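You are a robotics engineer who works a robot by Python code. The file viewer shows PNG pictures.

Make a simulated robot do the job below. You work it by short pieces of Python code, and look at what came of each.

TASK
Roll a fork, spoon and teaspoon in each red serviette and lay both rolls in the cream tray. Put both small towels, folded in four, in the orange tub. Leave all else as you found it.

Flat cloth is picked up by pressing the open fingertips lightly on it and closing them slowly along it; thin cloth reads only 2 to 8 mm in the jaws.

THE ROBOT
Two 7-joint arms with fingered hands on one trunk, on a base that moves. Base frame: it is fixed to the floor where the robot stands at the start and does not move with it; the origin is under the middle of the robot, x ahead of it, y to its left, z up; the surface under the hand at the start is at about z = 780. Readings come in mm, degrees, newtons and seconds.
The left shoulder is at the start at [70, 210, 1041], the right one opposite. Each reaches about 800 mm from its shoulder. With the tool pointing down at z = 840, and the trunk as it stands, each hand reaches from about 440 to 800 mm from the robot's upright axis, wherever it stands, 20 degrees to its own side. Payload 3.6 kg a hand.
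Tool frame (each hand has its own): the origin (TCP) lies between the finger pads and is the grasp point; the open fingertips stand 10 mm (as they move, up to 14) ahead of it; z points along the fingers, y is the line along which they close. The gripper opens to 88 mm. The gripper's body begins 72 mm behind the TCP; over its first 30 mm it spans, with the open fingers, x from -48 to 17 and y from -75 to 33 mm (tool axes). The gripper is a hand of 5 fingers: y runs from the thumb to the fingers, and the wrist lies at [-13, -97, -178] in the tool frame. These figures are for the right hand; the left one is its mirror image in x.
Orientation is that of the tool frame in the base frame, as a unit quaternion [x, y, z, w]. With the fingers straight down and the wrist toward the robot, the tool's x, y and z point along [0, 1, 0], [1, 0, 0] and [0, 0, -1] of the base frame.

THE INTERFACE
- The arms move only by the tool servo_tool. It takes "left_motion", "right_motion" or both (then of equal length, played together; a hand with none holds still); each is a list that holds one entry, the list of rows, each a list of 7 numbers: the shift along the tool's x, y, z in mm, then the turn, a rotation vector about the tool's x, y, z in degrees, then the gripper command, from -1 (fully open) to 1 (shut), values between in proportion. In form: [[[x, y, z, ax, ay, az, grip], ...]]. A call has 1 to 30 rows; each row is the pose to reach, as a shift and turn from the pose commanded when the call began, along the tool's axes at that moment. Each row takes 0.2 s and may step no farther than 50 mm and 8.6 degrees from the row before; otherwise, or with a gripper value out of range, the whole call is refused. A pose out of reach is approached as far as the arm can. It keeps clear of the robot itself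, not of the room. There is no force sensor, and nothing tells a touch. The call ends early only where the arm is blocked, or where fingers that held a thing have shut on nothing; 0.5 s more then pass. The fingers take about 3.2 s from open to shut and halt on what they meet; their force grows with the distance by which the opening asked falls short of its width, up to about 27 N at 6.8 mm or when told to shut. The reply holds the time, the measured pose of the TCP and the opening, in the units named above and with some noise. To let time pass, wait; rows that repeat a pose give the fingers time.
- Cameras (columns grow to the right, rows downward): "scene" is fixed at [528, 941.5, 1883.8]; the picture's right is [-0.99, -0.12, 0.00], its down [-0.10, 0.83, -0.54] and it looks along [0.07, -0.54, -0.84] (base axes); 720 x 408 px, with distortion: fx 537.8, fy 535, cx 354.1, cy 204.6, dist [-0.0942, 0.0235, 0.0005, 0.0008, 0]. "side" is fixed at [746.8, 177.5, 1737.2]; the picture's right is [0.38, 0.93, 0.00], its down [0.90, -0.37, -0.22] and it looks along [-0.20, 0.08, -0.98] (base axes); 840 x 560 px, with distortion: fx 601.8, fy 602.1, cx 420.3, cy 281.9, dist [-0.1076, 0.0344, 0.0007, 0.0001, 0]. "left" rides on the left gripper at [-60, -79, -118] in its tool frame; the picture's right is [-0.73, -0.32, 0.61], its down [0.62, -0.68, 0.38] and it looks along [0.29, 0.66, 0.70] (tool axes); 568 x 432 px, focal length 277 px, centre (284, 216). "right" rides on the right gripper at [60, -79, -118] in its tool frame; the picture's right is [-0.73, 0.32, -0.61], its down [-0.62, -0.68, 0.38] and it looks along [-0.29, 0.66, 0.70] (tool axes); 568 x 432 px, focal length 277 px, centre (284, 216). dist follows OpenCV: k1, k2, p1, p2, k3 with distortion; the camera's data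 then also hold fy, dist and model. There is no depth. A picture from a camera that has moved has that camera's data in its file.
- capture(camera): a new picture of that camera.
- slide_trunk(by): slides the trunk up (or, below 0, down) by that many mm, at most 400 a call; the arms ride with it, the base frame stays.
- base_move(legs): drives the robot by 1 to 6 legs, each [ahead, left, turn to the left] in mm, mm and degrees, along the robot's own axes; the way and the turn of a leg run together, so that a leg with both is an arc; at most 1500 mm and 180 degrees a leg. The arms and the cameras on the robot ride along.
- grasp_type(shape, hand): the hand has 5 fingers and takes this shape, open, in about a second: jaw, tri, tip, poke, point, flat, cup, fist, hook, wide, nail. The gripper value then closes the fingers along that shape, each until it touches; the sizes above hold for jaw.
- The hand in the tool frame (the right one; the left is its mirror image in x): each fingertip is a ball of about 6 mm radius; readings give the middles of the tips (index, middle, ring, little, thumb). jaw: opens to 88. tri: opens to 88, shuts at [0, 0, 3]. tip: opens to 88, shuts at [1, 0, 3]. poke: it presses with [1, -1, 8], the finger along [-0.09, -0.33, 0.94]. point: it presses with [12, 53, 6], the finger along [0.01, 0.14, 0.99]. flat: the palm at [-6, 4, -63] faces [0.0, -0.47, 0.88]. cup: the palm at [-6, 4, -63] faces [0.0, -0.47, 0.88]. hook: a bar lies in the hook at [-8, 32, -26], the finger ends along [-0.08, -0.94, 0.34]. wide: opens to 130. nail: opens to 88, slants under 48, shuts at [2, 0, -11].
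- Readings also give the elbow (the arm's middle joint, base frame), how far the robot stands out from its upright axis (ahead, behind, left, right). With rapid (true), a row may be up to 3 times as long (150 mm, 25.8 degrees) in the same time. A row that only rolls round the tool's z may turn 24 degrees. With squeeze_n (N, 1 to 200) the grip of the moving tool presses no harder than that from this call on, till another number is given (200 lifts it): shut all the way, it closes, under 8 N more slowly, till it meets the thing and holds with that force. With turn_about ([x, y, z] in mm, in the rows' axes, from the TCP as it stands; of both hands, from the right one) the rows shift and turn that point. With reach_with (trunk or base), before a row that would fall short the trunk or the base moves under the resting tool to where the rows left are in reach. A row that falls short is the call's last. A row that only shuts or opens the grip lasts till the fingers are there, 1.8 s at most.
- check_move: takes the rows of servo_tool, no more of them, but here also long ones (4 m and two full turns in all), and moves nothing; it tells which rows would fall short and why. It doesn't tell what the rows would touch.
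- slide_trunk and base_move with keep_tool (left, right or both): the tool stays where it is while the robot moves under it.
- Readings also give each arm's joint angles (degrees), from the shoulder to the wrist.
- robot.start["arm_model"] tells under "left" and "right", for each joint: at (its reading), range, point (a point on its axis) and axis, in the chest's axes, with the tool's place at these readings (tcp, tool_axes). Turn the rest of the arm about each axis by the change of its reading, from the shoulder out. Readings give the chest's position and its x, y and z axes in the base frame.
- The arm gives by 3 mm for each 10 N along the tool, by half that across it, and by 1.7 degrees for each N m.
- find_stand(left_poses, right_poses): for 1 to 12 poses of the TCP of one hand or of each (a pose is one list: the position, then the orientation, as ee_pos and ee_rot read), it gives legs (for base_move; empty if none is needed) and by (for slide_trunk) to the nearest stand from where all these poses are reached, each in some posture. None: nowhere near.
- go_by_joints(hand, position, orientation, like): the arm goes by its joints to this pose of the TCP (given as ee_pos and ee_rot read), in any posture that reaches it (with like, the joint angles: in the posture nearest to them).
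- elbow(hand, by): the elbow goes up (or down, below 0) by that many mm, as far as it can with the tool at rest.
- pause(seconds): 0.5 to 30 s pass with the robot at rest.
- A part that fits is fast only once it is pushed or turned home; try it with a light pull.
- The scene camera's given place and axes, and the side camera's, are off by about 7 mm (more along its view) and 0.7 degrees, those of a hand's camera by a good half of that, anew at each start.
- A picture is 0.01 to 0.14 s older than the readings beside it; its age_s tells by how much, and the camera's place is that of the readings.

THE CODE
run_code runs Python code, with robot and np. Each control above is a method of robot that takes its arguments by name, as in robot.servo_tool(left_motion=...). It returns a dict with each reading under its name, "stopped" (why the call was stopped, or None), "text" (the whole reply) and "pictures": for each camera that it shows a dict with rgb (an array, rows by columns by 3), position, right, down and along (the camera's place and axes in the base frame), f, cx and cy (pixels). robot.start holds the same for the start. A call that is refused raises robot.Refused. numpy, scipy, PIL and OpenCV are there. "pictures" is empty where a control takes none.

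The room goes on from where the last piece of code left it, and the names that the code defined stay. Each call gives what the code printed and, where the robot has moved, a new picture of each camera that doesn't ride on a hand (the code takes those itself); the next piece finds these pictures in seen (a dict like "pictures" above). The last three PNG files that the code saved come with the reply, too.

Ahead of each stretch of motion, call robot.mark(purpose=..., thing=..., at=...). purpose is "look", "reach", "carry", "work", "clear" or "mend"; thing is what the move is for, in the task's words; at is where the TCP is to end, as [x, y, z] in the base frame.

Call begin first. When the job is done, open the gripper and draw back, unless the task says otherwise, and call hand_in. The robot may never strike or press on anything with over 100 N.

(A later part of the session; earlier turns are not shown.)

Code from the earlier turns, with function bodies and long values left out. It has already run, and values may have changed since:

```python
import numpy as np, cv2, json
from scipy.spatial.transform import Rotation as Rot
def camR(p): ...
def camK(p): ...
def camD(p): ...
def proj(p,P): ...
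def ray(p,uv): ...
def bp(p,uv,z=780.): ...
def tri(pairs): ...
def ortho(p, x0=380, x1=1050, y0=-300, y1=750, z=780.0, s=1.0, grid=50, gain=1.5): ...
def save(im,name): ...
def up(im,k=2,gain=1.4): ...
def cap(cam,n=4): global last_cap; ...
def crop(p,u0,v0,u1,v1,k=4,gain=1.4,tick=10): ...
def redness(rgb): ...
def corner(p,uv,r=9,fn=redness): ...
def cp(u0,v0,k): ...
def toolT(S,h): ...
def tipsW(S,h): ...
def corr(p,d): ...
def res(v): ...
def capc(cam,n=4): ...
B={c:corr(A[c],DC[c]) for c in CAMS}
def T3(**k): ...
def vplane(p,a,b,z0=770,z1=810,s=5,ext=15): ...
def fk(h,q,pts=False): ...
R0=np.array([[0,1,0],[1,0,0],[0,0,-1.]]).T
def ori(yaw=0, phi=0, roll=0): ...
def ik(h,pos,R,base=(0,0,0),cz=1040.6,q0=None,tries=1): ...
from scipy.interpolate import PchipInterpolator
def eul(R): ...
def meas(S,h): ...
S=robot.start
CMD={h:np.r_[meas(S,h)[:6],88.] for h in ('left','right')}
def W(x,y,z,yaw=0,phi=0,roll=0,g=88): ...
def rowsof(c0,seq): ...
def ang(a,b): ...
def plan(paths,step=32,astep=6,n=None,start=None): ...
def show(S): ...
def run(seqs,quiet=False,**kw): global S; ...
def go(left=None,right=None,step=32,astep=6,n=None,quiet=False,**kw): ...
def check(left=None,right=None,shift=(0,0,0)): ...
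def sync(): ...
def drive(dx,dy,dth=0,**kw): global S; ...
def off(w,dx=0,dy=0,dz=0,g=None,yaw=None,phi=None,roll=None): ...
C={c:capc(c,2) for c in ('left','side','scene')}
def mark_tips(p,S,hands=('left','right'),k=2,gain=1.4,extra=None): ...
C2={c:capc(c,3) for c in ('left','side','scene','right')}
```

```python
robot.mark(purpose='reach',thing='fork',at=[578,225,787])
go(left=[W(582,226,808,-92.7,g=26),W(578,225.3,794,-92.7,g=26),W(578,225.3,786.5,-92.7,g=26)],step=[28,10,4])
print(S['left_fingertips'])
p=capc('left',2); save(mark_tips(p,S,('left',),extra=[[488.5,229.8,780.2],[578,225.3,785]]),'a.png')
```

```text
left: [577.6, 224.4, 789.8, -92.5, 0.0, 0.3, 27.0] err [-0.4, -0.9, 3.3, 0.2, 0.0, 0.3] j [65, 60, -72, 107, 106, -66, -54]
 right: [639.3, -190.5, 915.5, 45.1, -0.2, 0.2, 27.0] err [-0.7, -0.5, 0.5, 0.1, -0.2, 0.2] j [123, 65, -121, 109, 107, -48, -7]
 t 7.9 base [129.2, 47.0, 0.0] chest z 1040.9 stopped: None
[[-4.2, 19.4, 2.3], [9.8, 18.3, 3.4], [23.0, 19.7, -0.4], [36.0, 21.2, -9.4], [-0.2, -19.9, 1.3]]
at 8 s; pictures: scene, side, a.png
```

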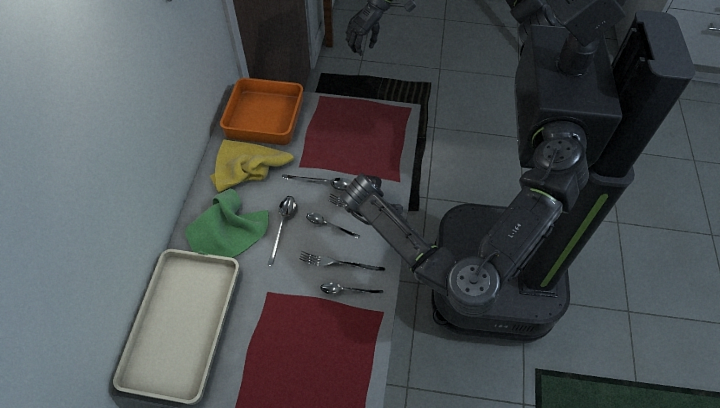

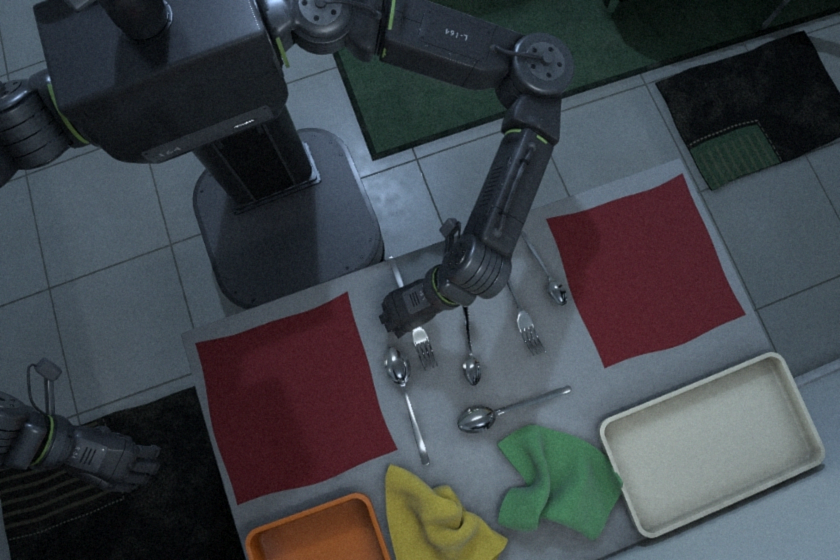

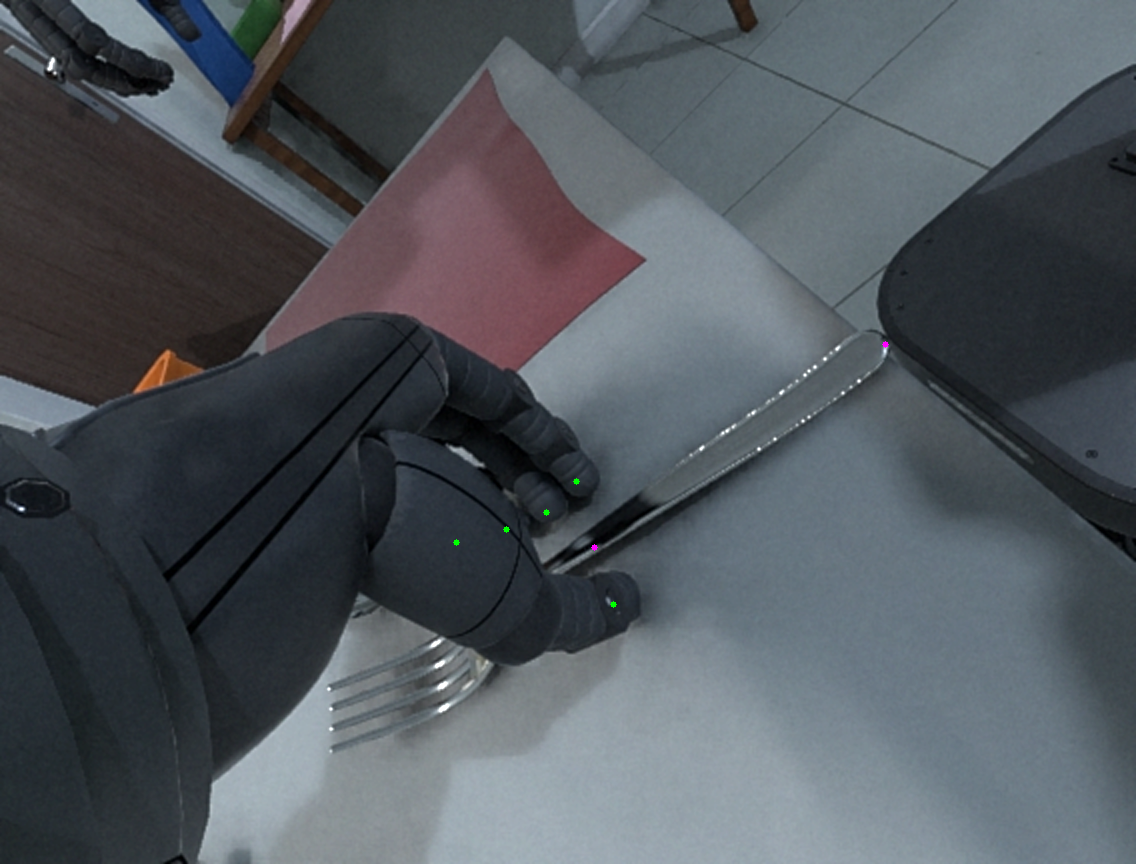

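```python
w=W(578,225.3,789.2,-92.7,g=20)
go(left=[w,off(w,g=0)],n=[1,1],squeeze_n=14)
print(S['left_fingertips'])
p1=capc('left',1); S1=S
robot.mark(purpose='carry',thing='fork',at=[592,3,792])
go(left=[off(w,dz=10,g=0),off(w,dz=35,dy=-8,g=0)],step=[6,14])
print(S['left_fingertips'])
p=capc('left',2); save(np.hstack([mark_tips(p1,S1,('left',))[300:,250:1000],mark_tips(p,S,('left',))[300:,250:1000]]),'a.png')
```

```text
left: [577.3, 224.1, 790.6, -92.5, 0.0, 0.2, 18.4] err [-0.7, -1.2, 1.4, 0.2, 0.0, 0.2] j [65, 60, -72, 107, 106, -66, -54]
 right: [639.0, -191.0, 915.0, 45.1, -0.2, 0.2, 27.0] err [-1.0, -1.0, 0.0, 0.1, -0.2, 0.2] j [123, 65, -121, 109, 107, -48, -7]
 t 8.9 base [129.2, 47.0, 0.0] chest z 1040.9 stopped: None
[[-4.8, 12.2, 2.3], [8.8, 12.9, 1.2], [22.9, 13.0, -0.2], [36.4, 13.9, -9.1], [-1.8, -3.4, -0.9]]
time_s: 10.3
left_ee_pos: [577.5, 216.6, 824.9]
left_ee_rot: [1.0, -0.022, 0.002, 0.0]
left_grip_width: 0.0
left_shape: jaw
left_fingertips: [[-4.8, 4.7, 3.3], [8.6, 3.8, 2.6], [23.1, 2.4, -0.6], [35.6, 3.8, -9.1], [-0.4, -4.1, 2.9]]
left_joint angles: [68.6, 59.7, -69.9, 108.5, 107.6, -69.1, -49.9]
left_elbow: [371.0, 505.0, 985.0]
right_ee_pos: [639.1, -190.9, 914.9]
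right_ee_rot: [0.382, 0.924, 0.002, -0.001]
right_grip_width: 27.0
right_shape: jaw
right_fingertips: [[5.1, 18.7, 2.8], [-9.8, 19.4, 2.1], [-22.7, 18.9, 0.6], [-36.0, 21.6, -9.9], [-0.1, -20.2, 1.3]]
right_joint angles: [122.9, 64.7, -120.9, 109.0, 106.9, -48.1, -7.1]
right_elbow: [335.0, -433.0, 1112.0]
left joints allow a turn about the tool's z of: [70.0, -90.0]
trunk travel left (down, up): [-577.0, 363.0]
robot x, y, heading: [129.2, 47.0, 0.0]
stands out: [570.0, 270.0, 530.0, 550.0]
chest position: [132.4, 44.0, 1040.8]
chest axes: [[1.0, -0.0033, -0.0026], [0.0033, 1.0, 0.0001], [0.0026, -0.0001, 1.0]]
stopped in row 4 (left hand): the held thing left the tool; the commanded pose is now the measured one
Traceback (most recent call last):
  File "code13", line 7, in <module>
    go(left=[off(w,dz=10,g=0),off(w,dz=35,dy=-8,g=0)],step=[6,14])
    ~~^^^^^^^^^^^^^^^^^^^^^^^^^^^^^^^^^^^^^^^^^^^^^^^^^^^^^^^^^^^^
  File "code9", line 54, in go
    return run(plan(paths,step,astep,n),quiet,**kw)
  File "code9", line 49, in run
    raise Exception('stopped')
Exception: stopped
at 10 s; pictures: scene, side
```

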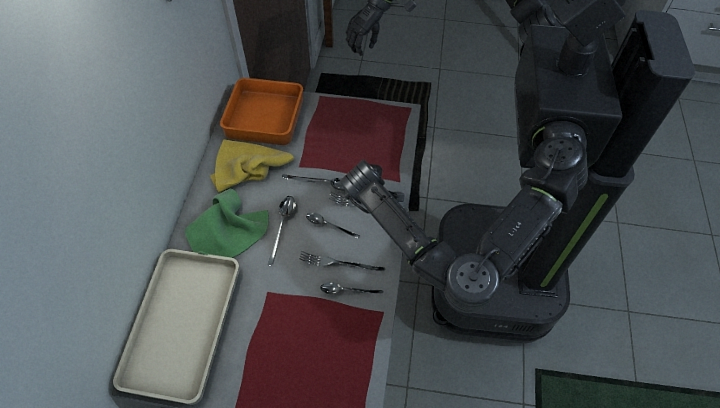

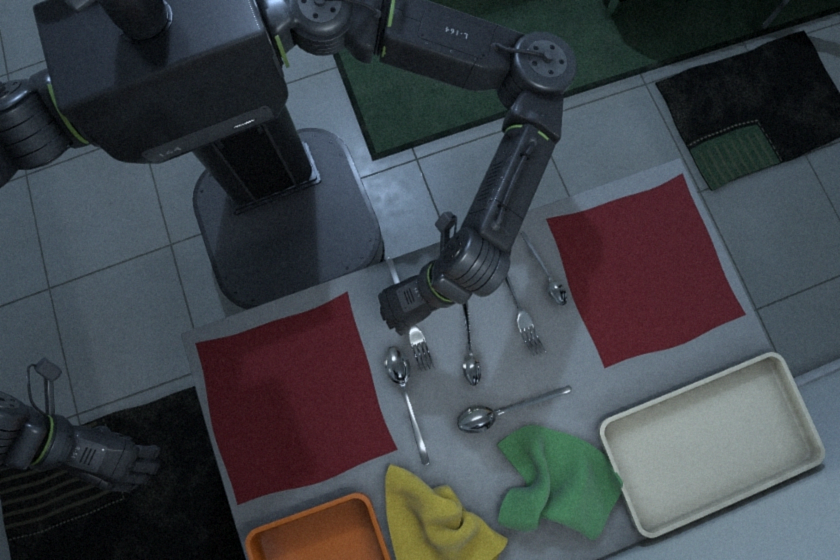

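```python
p=capc('left',2); save(np.hstack([mark_tips(p1,S1,('left',),k=4,gain=1.8)[700:1500,800:1600],mark_tips(p,S,('left',),k=4,gain=1.8)[700:1500,800:1600]]),'a.png')
ps=capc('side',2)
save(np.hstack([ortho(p,x0=460,x1=760,y0=120,y1=360,z=787,s=3,grid=20,gain=1.2),ortho(ps,x0=460,x1=760,y0=120,y1=360,z=787,s=3,grid=20,gain=1.2)]),'b.png')
```

```text
at 13 s; pictures: a.png, b.png
```

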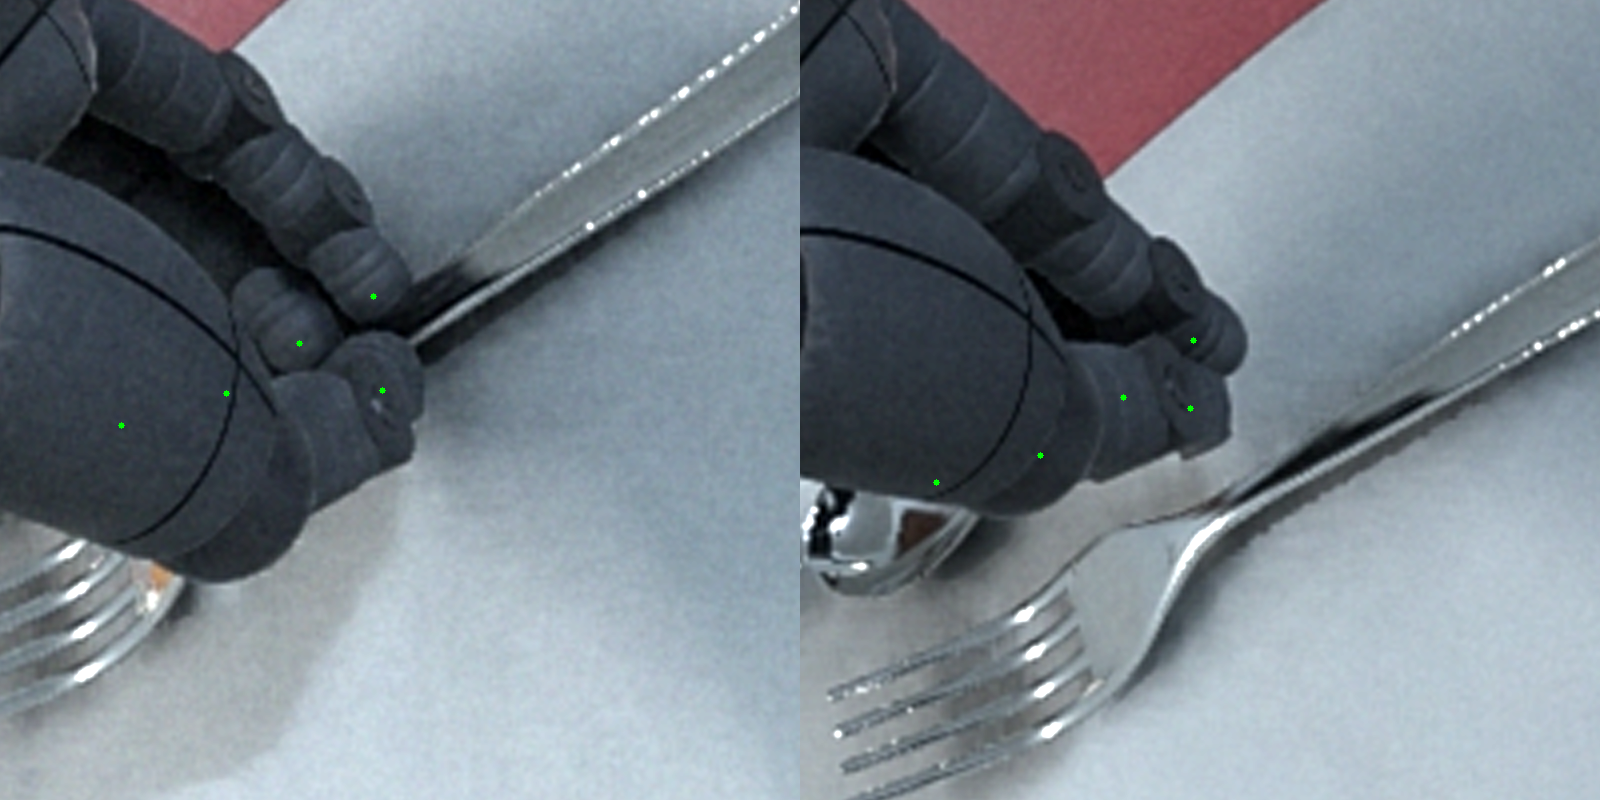

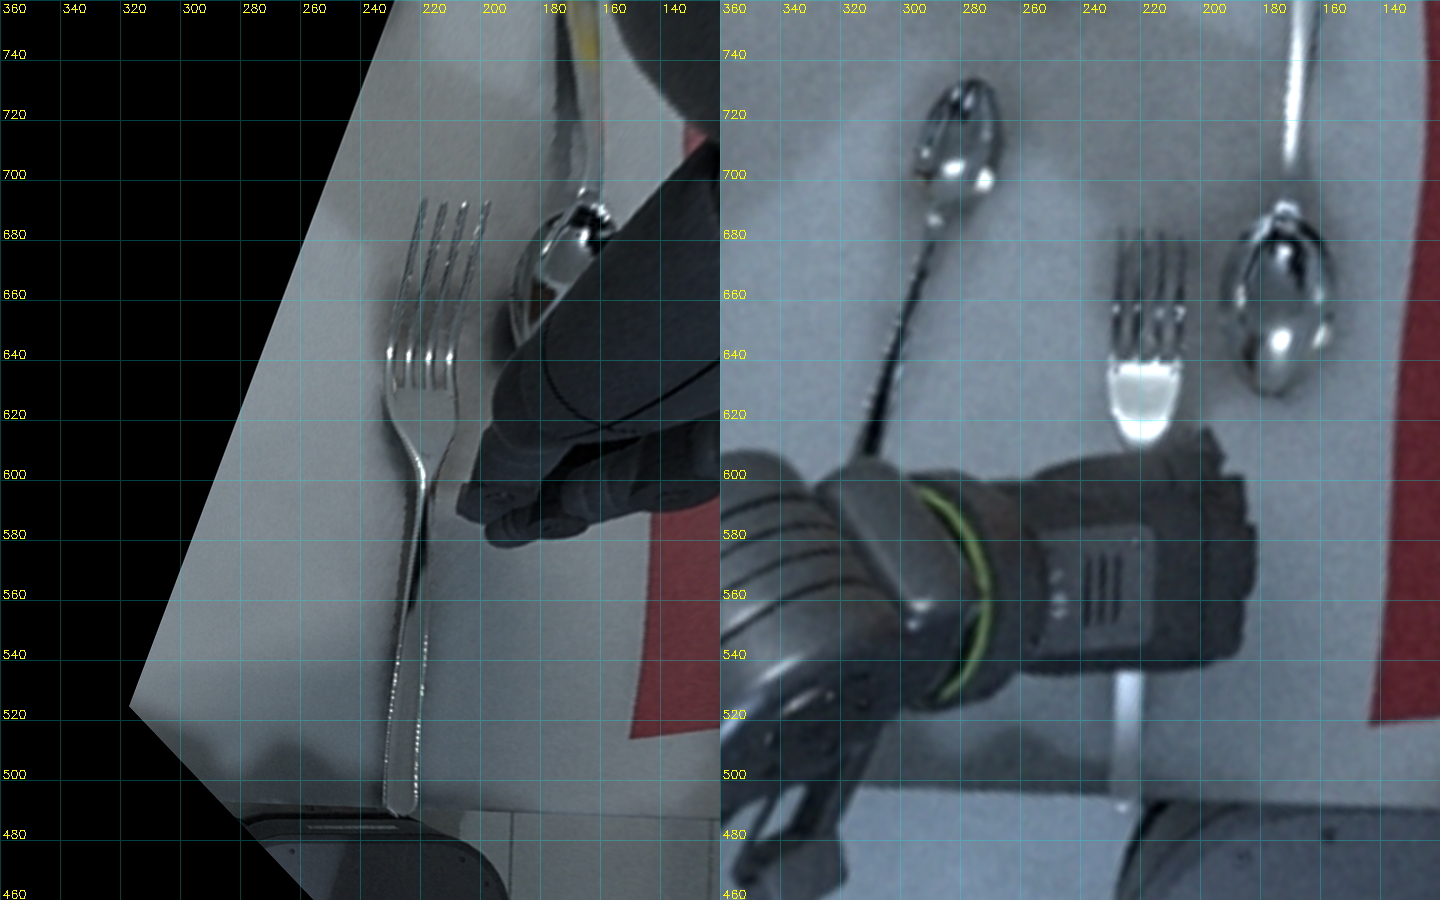

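```python
robot.mark(purpose='mend',thing='fork',at=[588,221,778])
S=robot.grasp_type(shape='nail',hand='left'); CMD['left'][6]=88; show(S); print(S['left_fingertips'])
go(left=[W(590,221.5,806,-93.2,g=18),W(590,221.5,806,-93.2,g=17)],n=[4,1])
print(S['left_fingertips'])
p=capc('left',2); save(mark_tips(p,S,('left',),k=3,gain=1.6,extra=[[488,226.5,781],[588,220.8,785]])[300:1200,500:1500],'a.png')
```

```text
left: [577.4, 216.5, 824.7, -92.5, 0.0, 0.2, 79.7] err [-0.1, -0.1, -0.2, 0.0, 0.0, 0.0] j [69, 60, -70, 108, 108, -69, -50]
 right: [639.1, -190.9, 914.9, 45.1, -0.2, 0.2, 27.0] err [-0.9, -0.9, -0.1, 0.1, -0.2, 0.2] j [123, 65, -121, 109, 107, -48, -7]
 t 13.8 base [129.2, 47.0, 0.0] chest z 1040.8 stopped: None
[[-2.1, 46.2, 3.1], [6.8, -4.6, -39.1], [20.8, -6.6, -42.9], [30.3, -8.2, -48.6], [0.7, -48.8, 3.0]]
 left: [589.8, 221.8, 806.4, -93.0, 0.0, 0.2, 16.8] err [-0.2, 0.3, 0.4, 0.2, 0.0, 0.2] j [67, 58, -70, 104, 107, -69, -54]
 right: [639.1, -190.9, 914.9, 45.1, -0.2, 0.2, 27.0] err [-0.9, -0.9, -0.1, 0.1, -0.2, 0.2] j [123, 65, -121, 109, 107, -48, -7]
 t 16.1 base [129.2, 47.0, 0.0] chest z 1040.8 stopped: None
[[-2.3, 13.1, -11.0], [7.3, -3.1, -39.6], [20.9, -6.1, -46.9], [30.4, -6.6, -51.3], [-2.6, -14.5, -11.7]]
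at 16 s; pictures: scene, side, a.png
```

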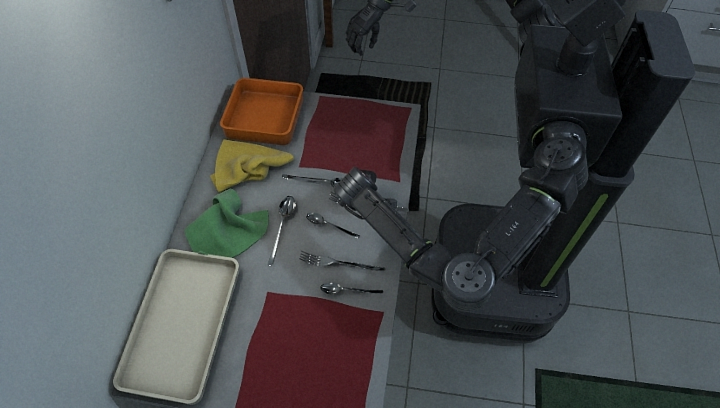

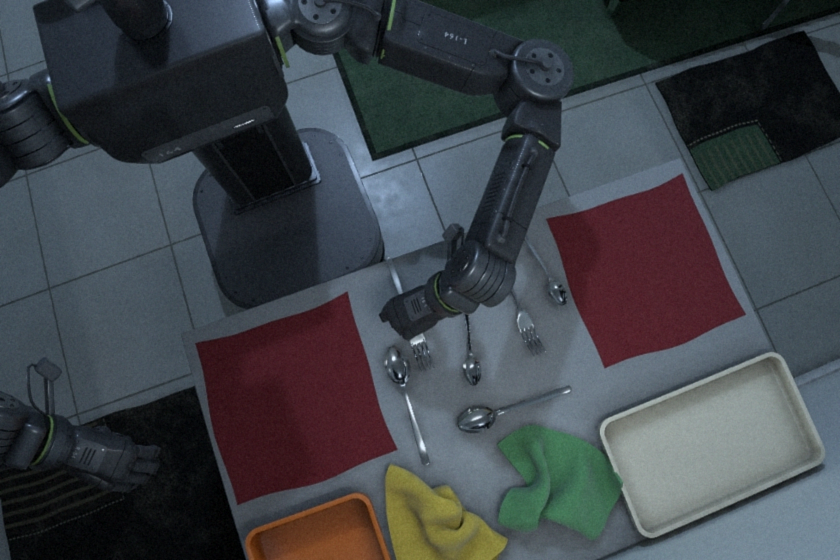

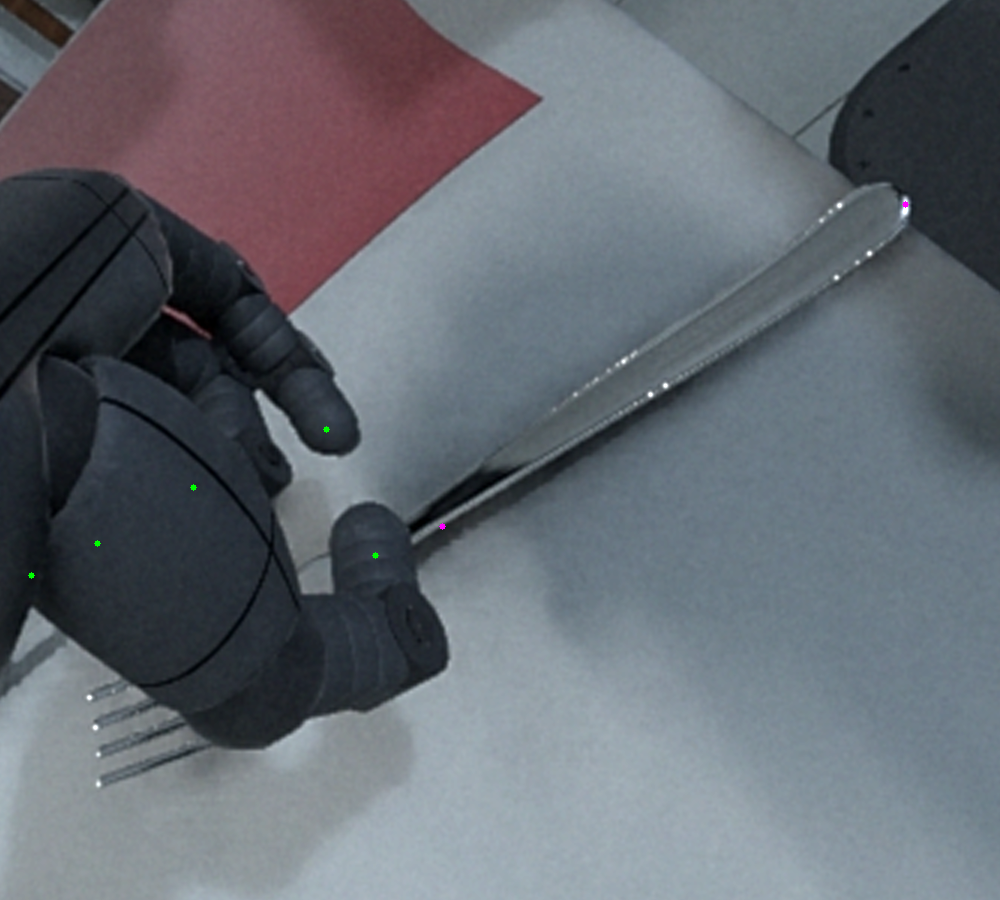

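```python
go(left=[W(590.4,220.4,786,-93.2,g=17),W(590.4,220.4,777,-93.2,g=17)],step=[10,3.1])
print(S['left_fingertips'])
p=capc('left',2); save(mark_tips(p,S,('left',),k=3,gain=1.6,extra=[[488,226.5,781],[588,220.8,785]])[300:1200,500:1500],'a.png')
```

```text
left: [590.2, 219.9, 777.1, -93.1, 0.0, 0.1, 17.2] err [-0.2, -0.5, 0.1, 0.1, 0.0, 0.1] j [64, 57, -71, 103, 105, -66, -56]
 right: [639.1, -191.0, 914.9, 45.1, -0.2, 0.2, 27.0] err [-0.9, -1.0, -0.1, 0.1, -0.2, 0.2] j [123, 65, -121, 109, 107, -48, -7]
 t 17.7 base [129.2, 47.0, 0.0] chest z 1040.8 stopped: None
[[-2.0, 14.4, -12.2], [7.3, -3.1, -39.6], [20.0, -6.0, -46.3], [30.4, -6.6, -51.3], [-2.4, -15.0, -11.1]]
at 18 s; pictures: scene, side, a.png
```

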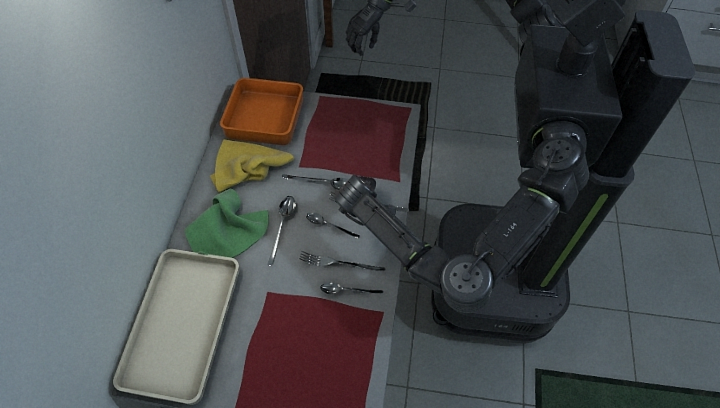

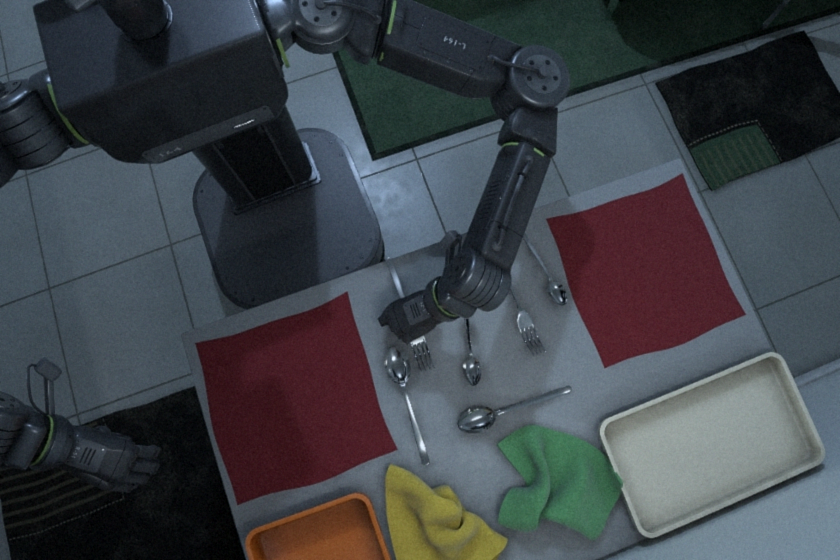

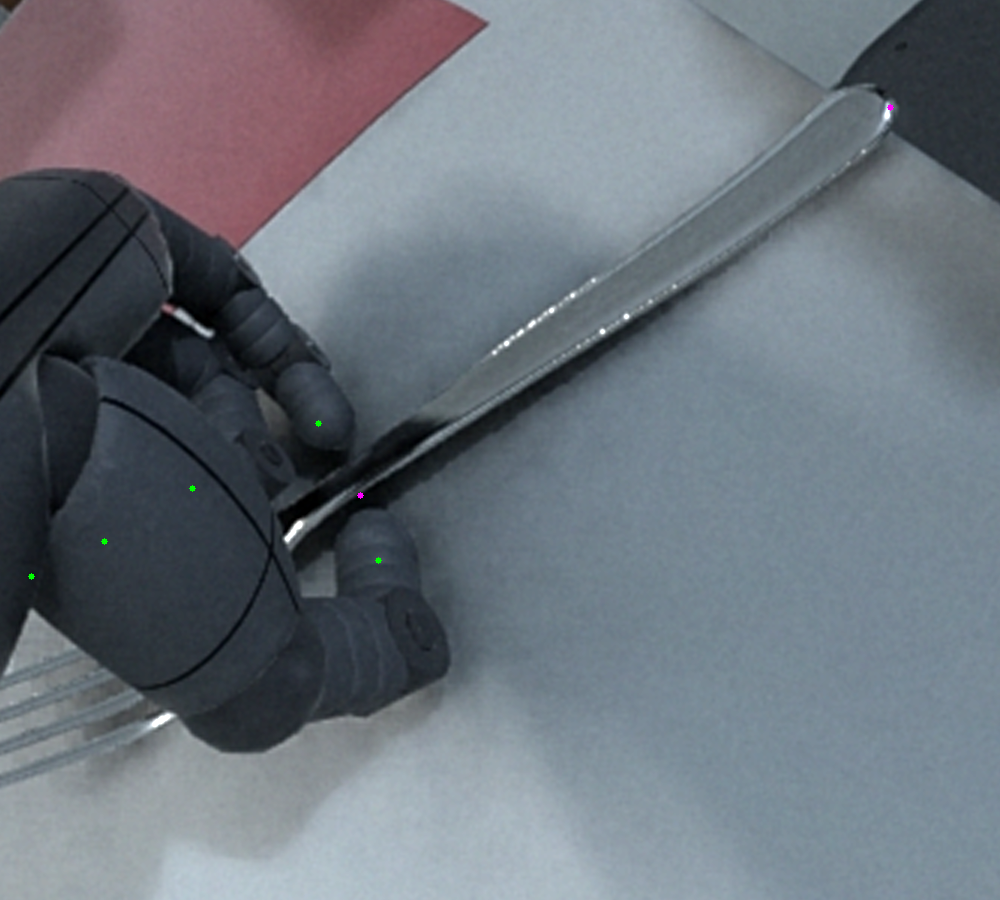

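```python
go(left=[W(590.4,220.2,774.5,-93.2,g=17)],n=[1])
print(S['left_fingertips'])
```

```text
left: [590.1, 219.7, 775.0, -93.0, 0.0, 0.2, 17.2] err [-0.3, -0.5, 0.5, 0.2, 0.0, 0.2] j [64, 57, -71, 103, 105, -66, -56]
 right: [639.0, -190.9, 915.0, 45.1, -0.2, 0.2, 27.0] err [-1.0, -0.9, 0.0, 0.1, -0.2, 0.2] j [123, 65, -121, 109, 107, -48, -7]
 t 18.3 base [129.2, 47.0, 0.0] chest z 1040.9 stopped: None
[[-2.0, 14.4, -12.2], [7.3, -3.1, -39.6], [20.0, -6.0, -46.3], [30.4, -6.6, -51.3], [-2.4, -15.0, -11.1]]
at 18 s; pictures: scene, side
```

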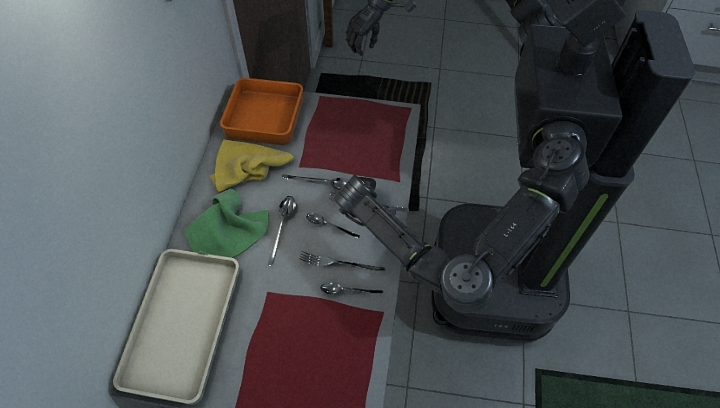

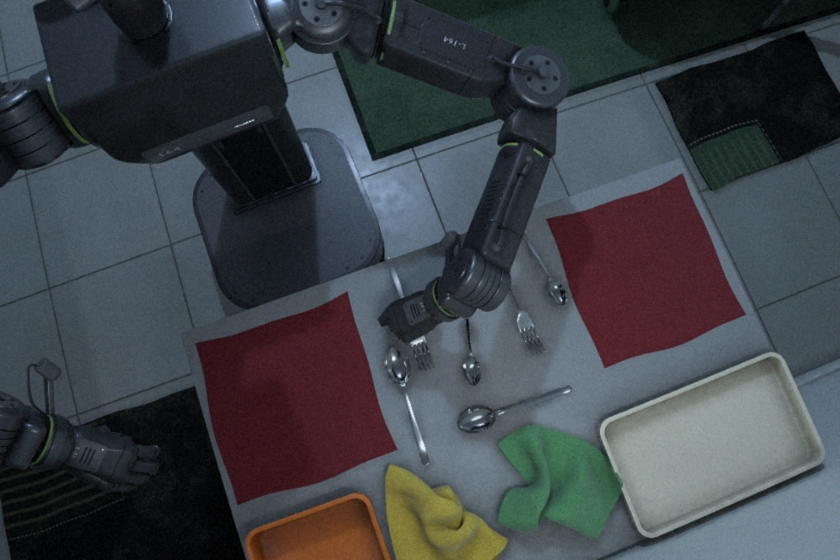

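```python
go(left=[W(590.4,220.2,773.2,-93.2,g=17)],n=[1])
print(S['left_fingertips'])
if meas(S,'left')[2]-CMD['left'][2]>0.8:
    go(left=[off(CMD['left'],g=0)],n=[1],squeeze_n=6)
    print(S['left_fingertips'])
p=capc('left',2); save(mark_tips(p,S,('left',),k=3,gain=1.6)[300:1200,500:1500],'a.png')
```

```text
left: [590.2, 219.8, 775.2, -93.1, 0.0, 0.2, 16.8] err [-0.2, -0.4, 2.0, 0.1, 0.0, 0.2] j [64, 57, -71, 103, 105, -66, -56]
 right: [638.7, -191.2, 915.1, 45.1, -0.2, 0.2, 27.0] err [-1.3, -1.2, 0.1, 0.1, -0.2, 0.2] j [123, 65, -121, 109, 107, -48, -7]
 t 18.8 base [129.2, 47.0, 0.0] chest z 1040.9 stopped: None
[[-2.0, 14.4, -12.2], [7.3, -3.1, -39.6], [20.0, -6.0, -46.3], [30.4, -6.6, -51.3], [-2.4, -15.0, -11.1]]
 left: [590.4, 220.2, 774.0, -93.0, 0.0, 0.1, 0.0] err [0.0, 0.0, 0.8, 0.2, 0.0, 0.1] j [64, 57, -71, 103, 105, -66, -56]
 right: [639.0, -191.0, 915.1, 45.1, -0.2, 0.2, 27.0] err [-1.0, -1.0, 0.1, 0.1, -0.2, 0.2] j [123, 65, -121, 109, 107, -48, -7]
 t 20.4 base [129.2, 47.0, 0.0] chest z 1040.9 stopped: None
[[-3.7, 1.5, -12.2], [7.3, -3.5, -44.5], [20.3, -5.7, -50.7], [30.4, -6.8, -54.8], [-2.4, -6.0, -11.8]]
at 20 s; pictures: scene, side, a.png
```

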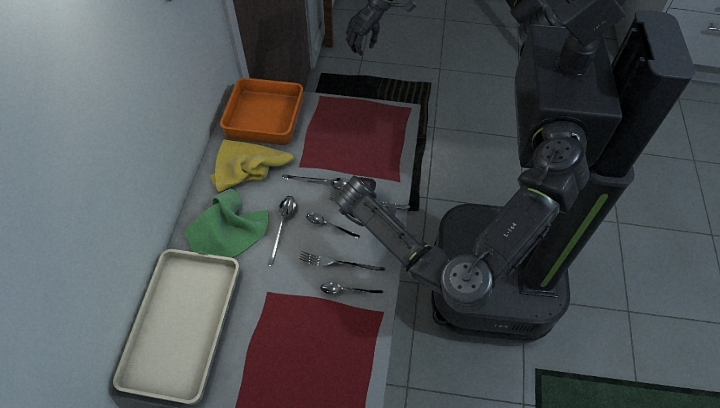

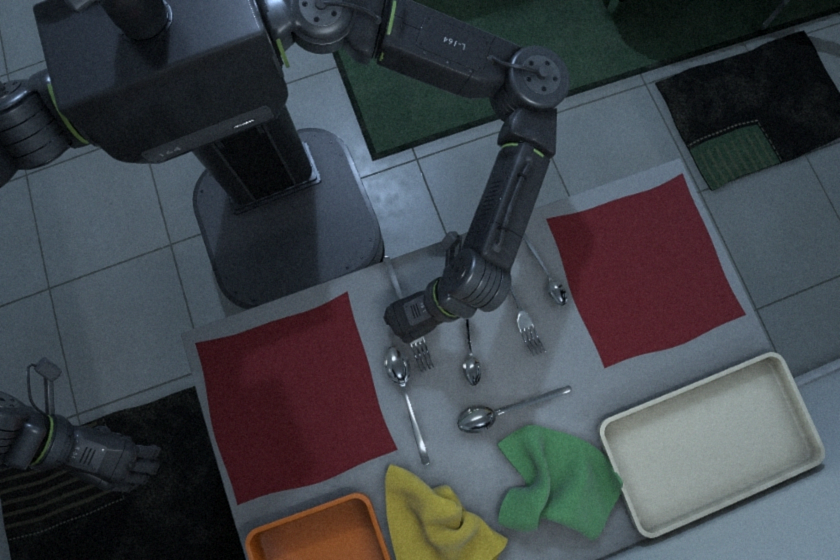

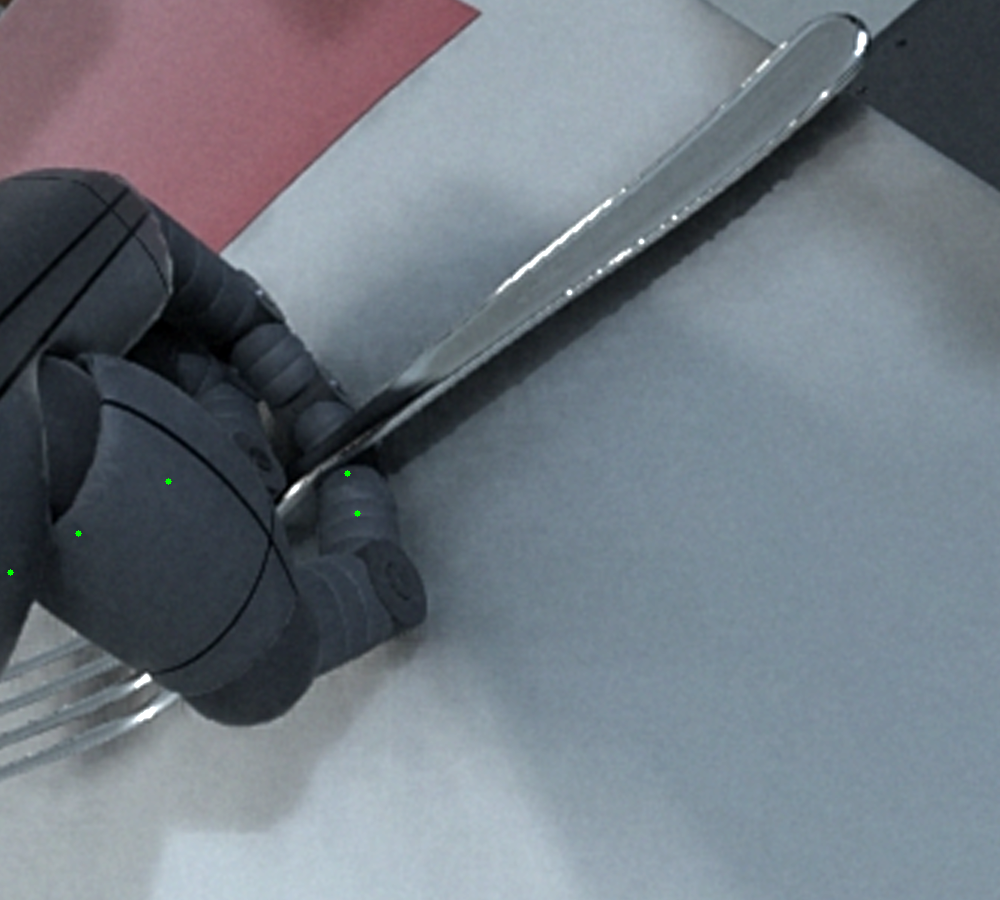

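```python
ps=capc('side',4); pc=capc('scene',4); pr=capc('right',2)
save(np.hstack([crop(ps,360,240,460,390,6),crop(pc,320,160,430,230,6,1.6).repeat(1,0)[:900].tolist() and np.pad(crop(pc,320,160,430,230,6,1.6),((0,480),(0,0),(0,0)))]),'a.png')
save(crop(p,130,80,490,390,4,1.6),'b.png')
save(crop(pr,0,0,300,150,4,1.3),'c.png')
```

```text
at 20 s; pictures: a.png, b.png, c.png
```

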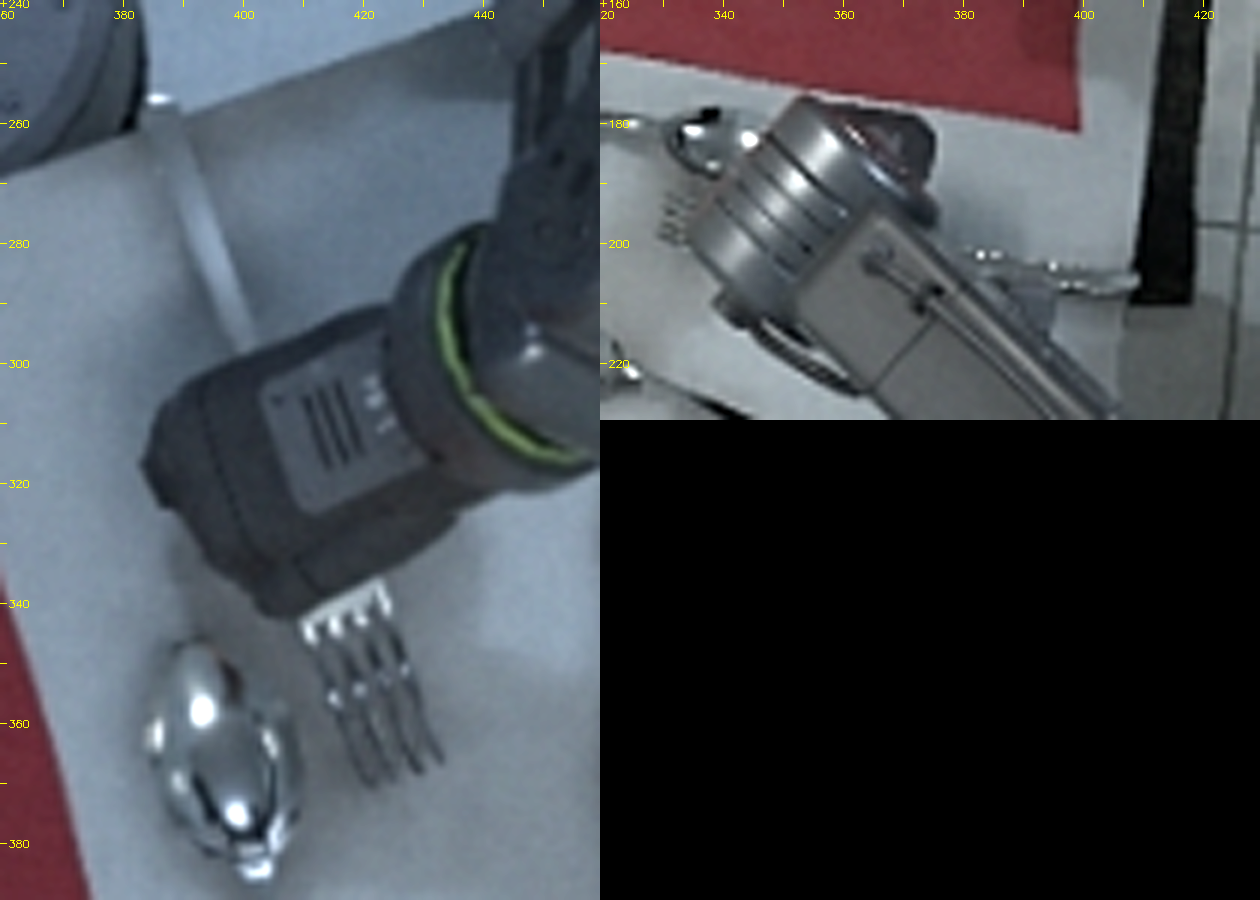

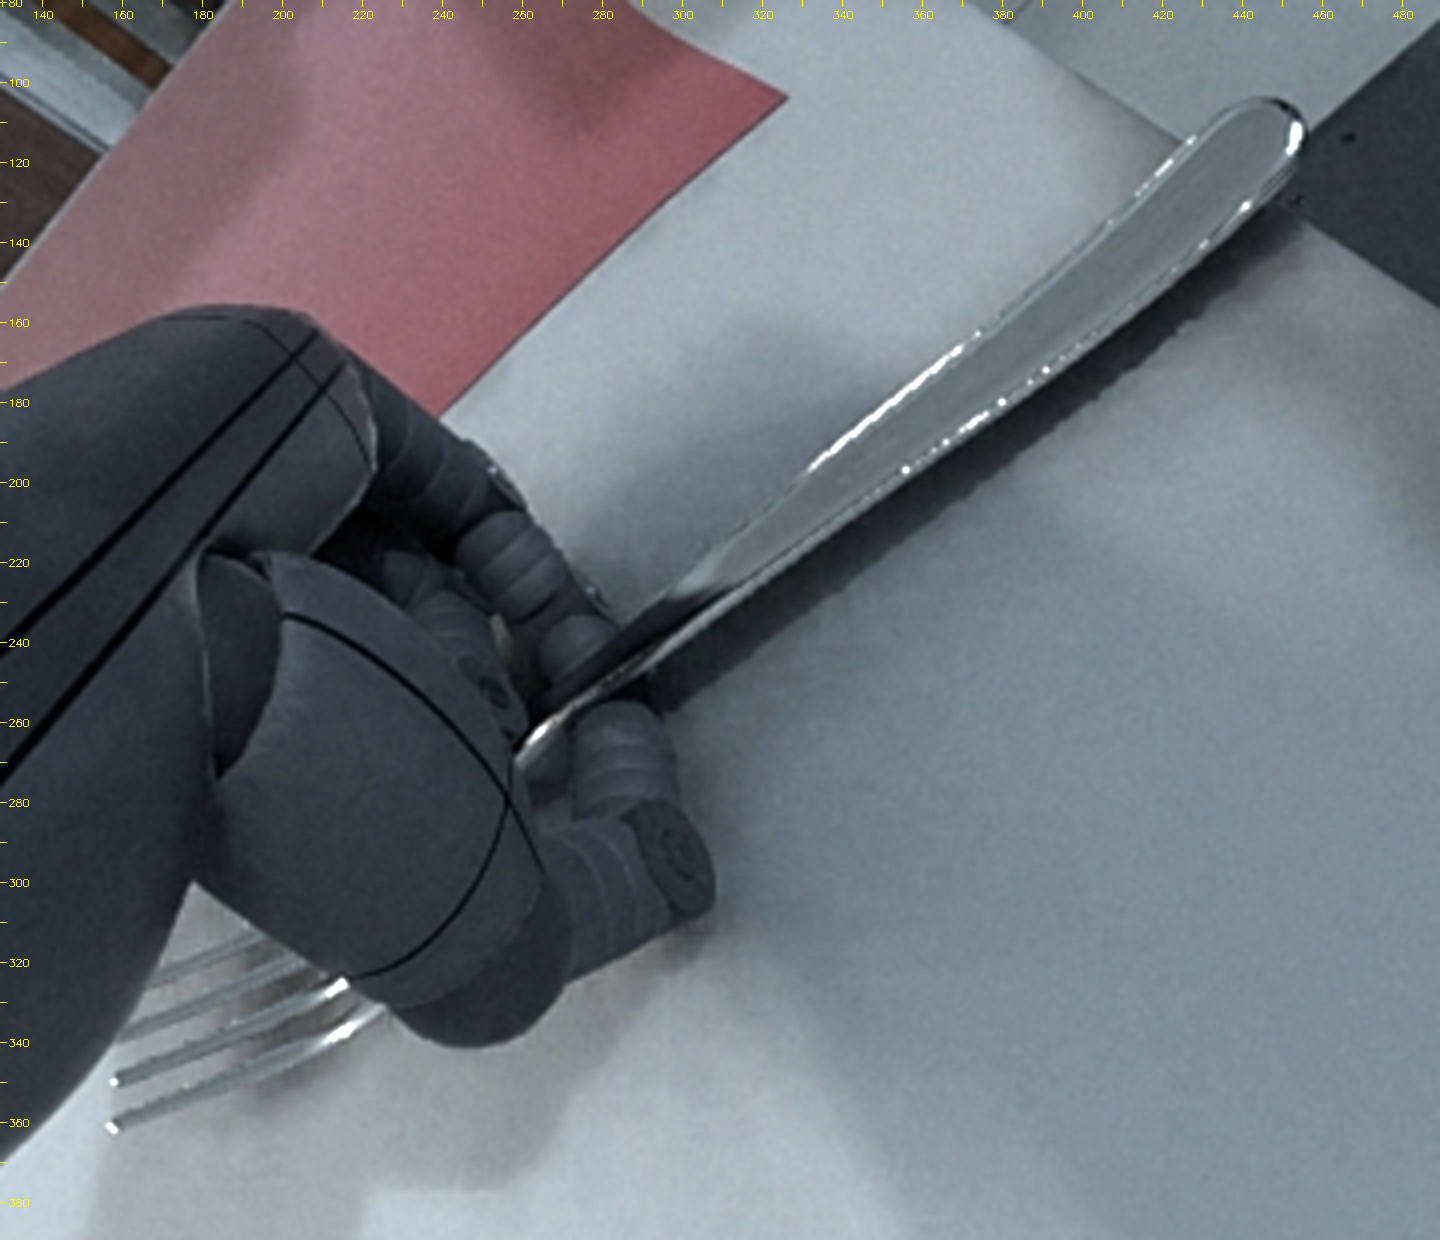

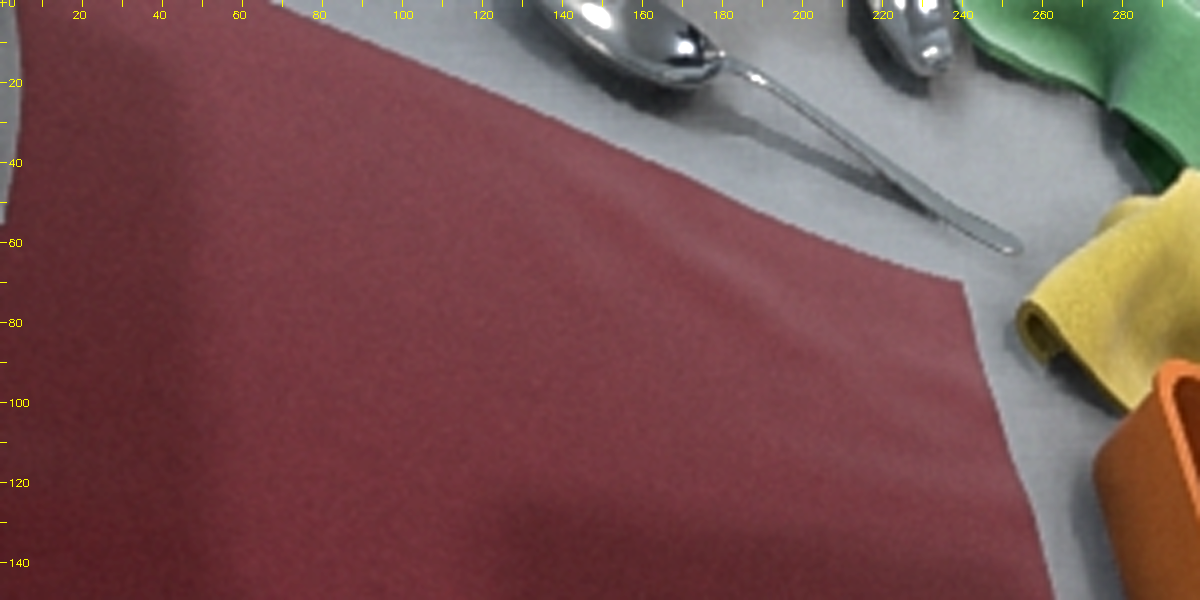

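```python
print(tri([(p,(453,106.5)),(ps,(385.5,255.2)),(pc,(409,206.3))]))
print(tri([(p,(157,361.5)),(ps,(433.3,366.8))]))
print(tri([(p,(157.5,350)),(ps,(429.8,368.5))]))
```

```text
(array([488.06447193, 223.75965614, 793.15917684]), [np.float64(1.1661323610330392), np.float64(0.7008209903693642), np.float64(1.4414033571616278)])
(array([683.1958906 , 224.68480976, 795.33403175]), [np.float64(1.4504620262085162), np.float64(1.4504620262083858)])
(array([683.27918883, 218.31688237, 794.75031791]), [np.float64(1.8773788373516958), np.float64(1.8773788373516778)])
at 20 s; pictures: none, as the robot has not moved
```

```python
robot.mark(purpose='mend',thing='fork',at=[592,221,789])
w=CMD['left'].copy(); w[2]=775
go(left=[off(w,g=24)],n=[1])
go(left=[off(w,dz=12,g=26),off(w,dz=36,dx=2,g=30)],step=[8,14],quiet=True)
S=robot.grasp_type(shape='tri',hand='left'); CMD['left'][6]=88; show(S); print(S['left_fingertips'])
p=capc('left',2); ps=capc('side',3)
save(np.hstack([ortho(p,x0=460,x1=760,y0=120,y1=360,z=787,s=3,grid=20,gain=1.2),ortho(ps,x0=460,x1=760,y0=120,y1=360,z=787,s=3,grid=20,gain=1.2)]),'b.png')
```

```text
left: [590.2, 219.8, 774.9, -93.1, 0.0, 0.1, 25.5] err [-0.2, -0.4, -0.1, 0.1, 0.0, 0.1] j [64, 57, -71, 103, 105, -66, -56]
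 right: [639.0, -191.0, 915.0, 45.1, -0.2, 0.2, 27.0] err [-1.0, -1.0, 0.0, 0.1, -0.2, 0.2] j [123, 65, -121, 109, 107, -48, -7]
 t 21.2 base [129.2, 47.0, 0.0] chest z 1040.8 stopped: None
 left: [592.8, 220.3, 811.1, -93.0, 0.0, 0.1, 85.2] err [0.4, 0.1, 0.1, 0.2, 0.0, 0.1] j [67, 58, -69, 104, 107, -70, -54]
 right: [639.1, -191.0, 914.9, 45.1, -0.2, 0.2, 27.0] err [-0.9, -1.0, -0.1, 0.1, -0.2, 0.2] j [123, 65, -121, 109, 107, -48, -7]
 t 23.5 base [129.2, 47.0, 0.0] chest z 1040.8 stopped: None
[[-5.9, 47.7, 2.9], [7.1, 46.7, 3.8], [21.1, -5.8, -46.7], [30.9, -6.4, -52.3], [-1.4, -50.0, 1.3]]
at 24 s; pictures: scene, side, b.png
```

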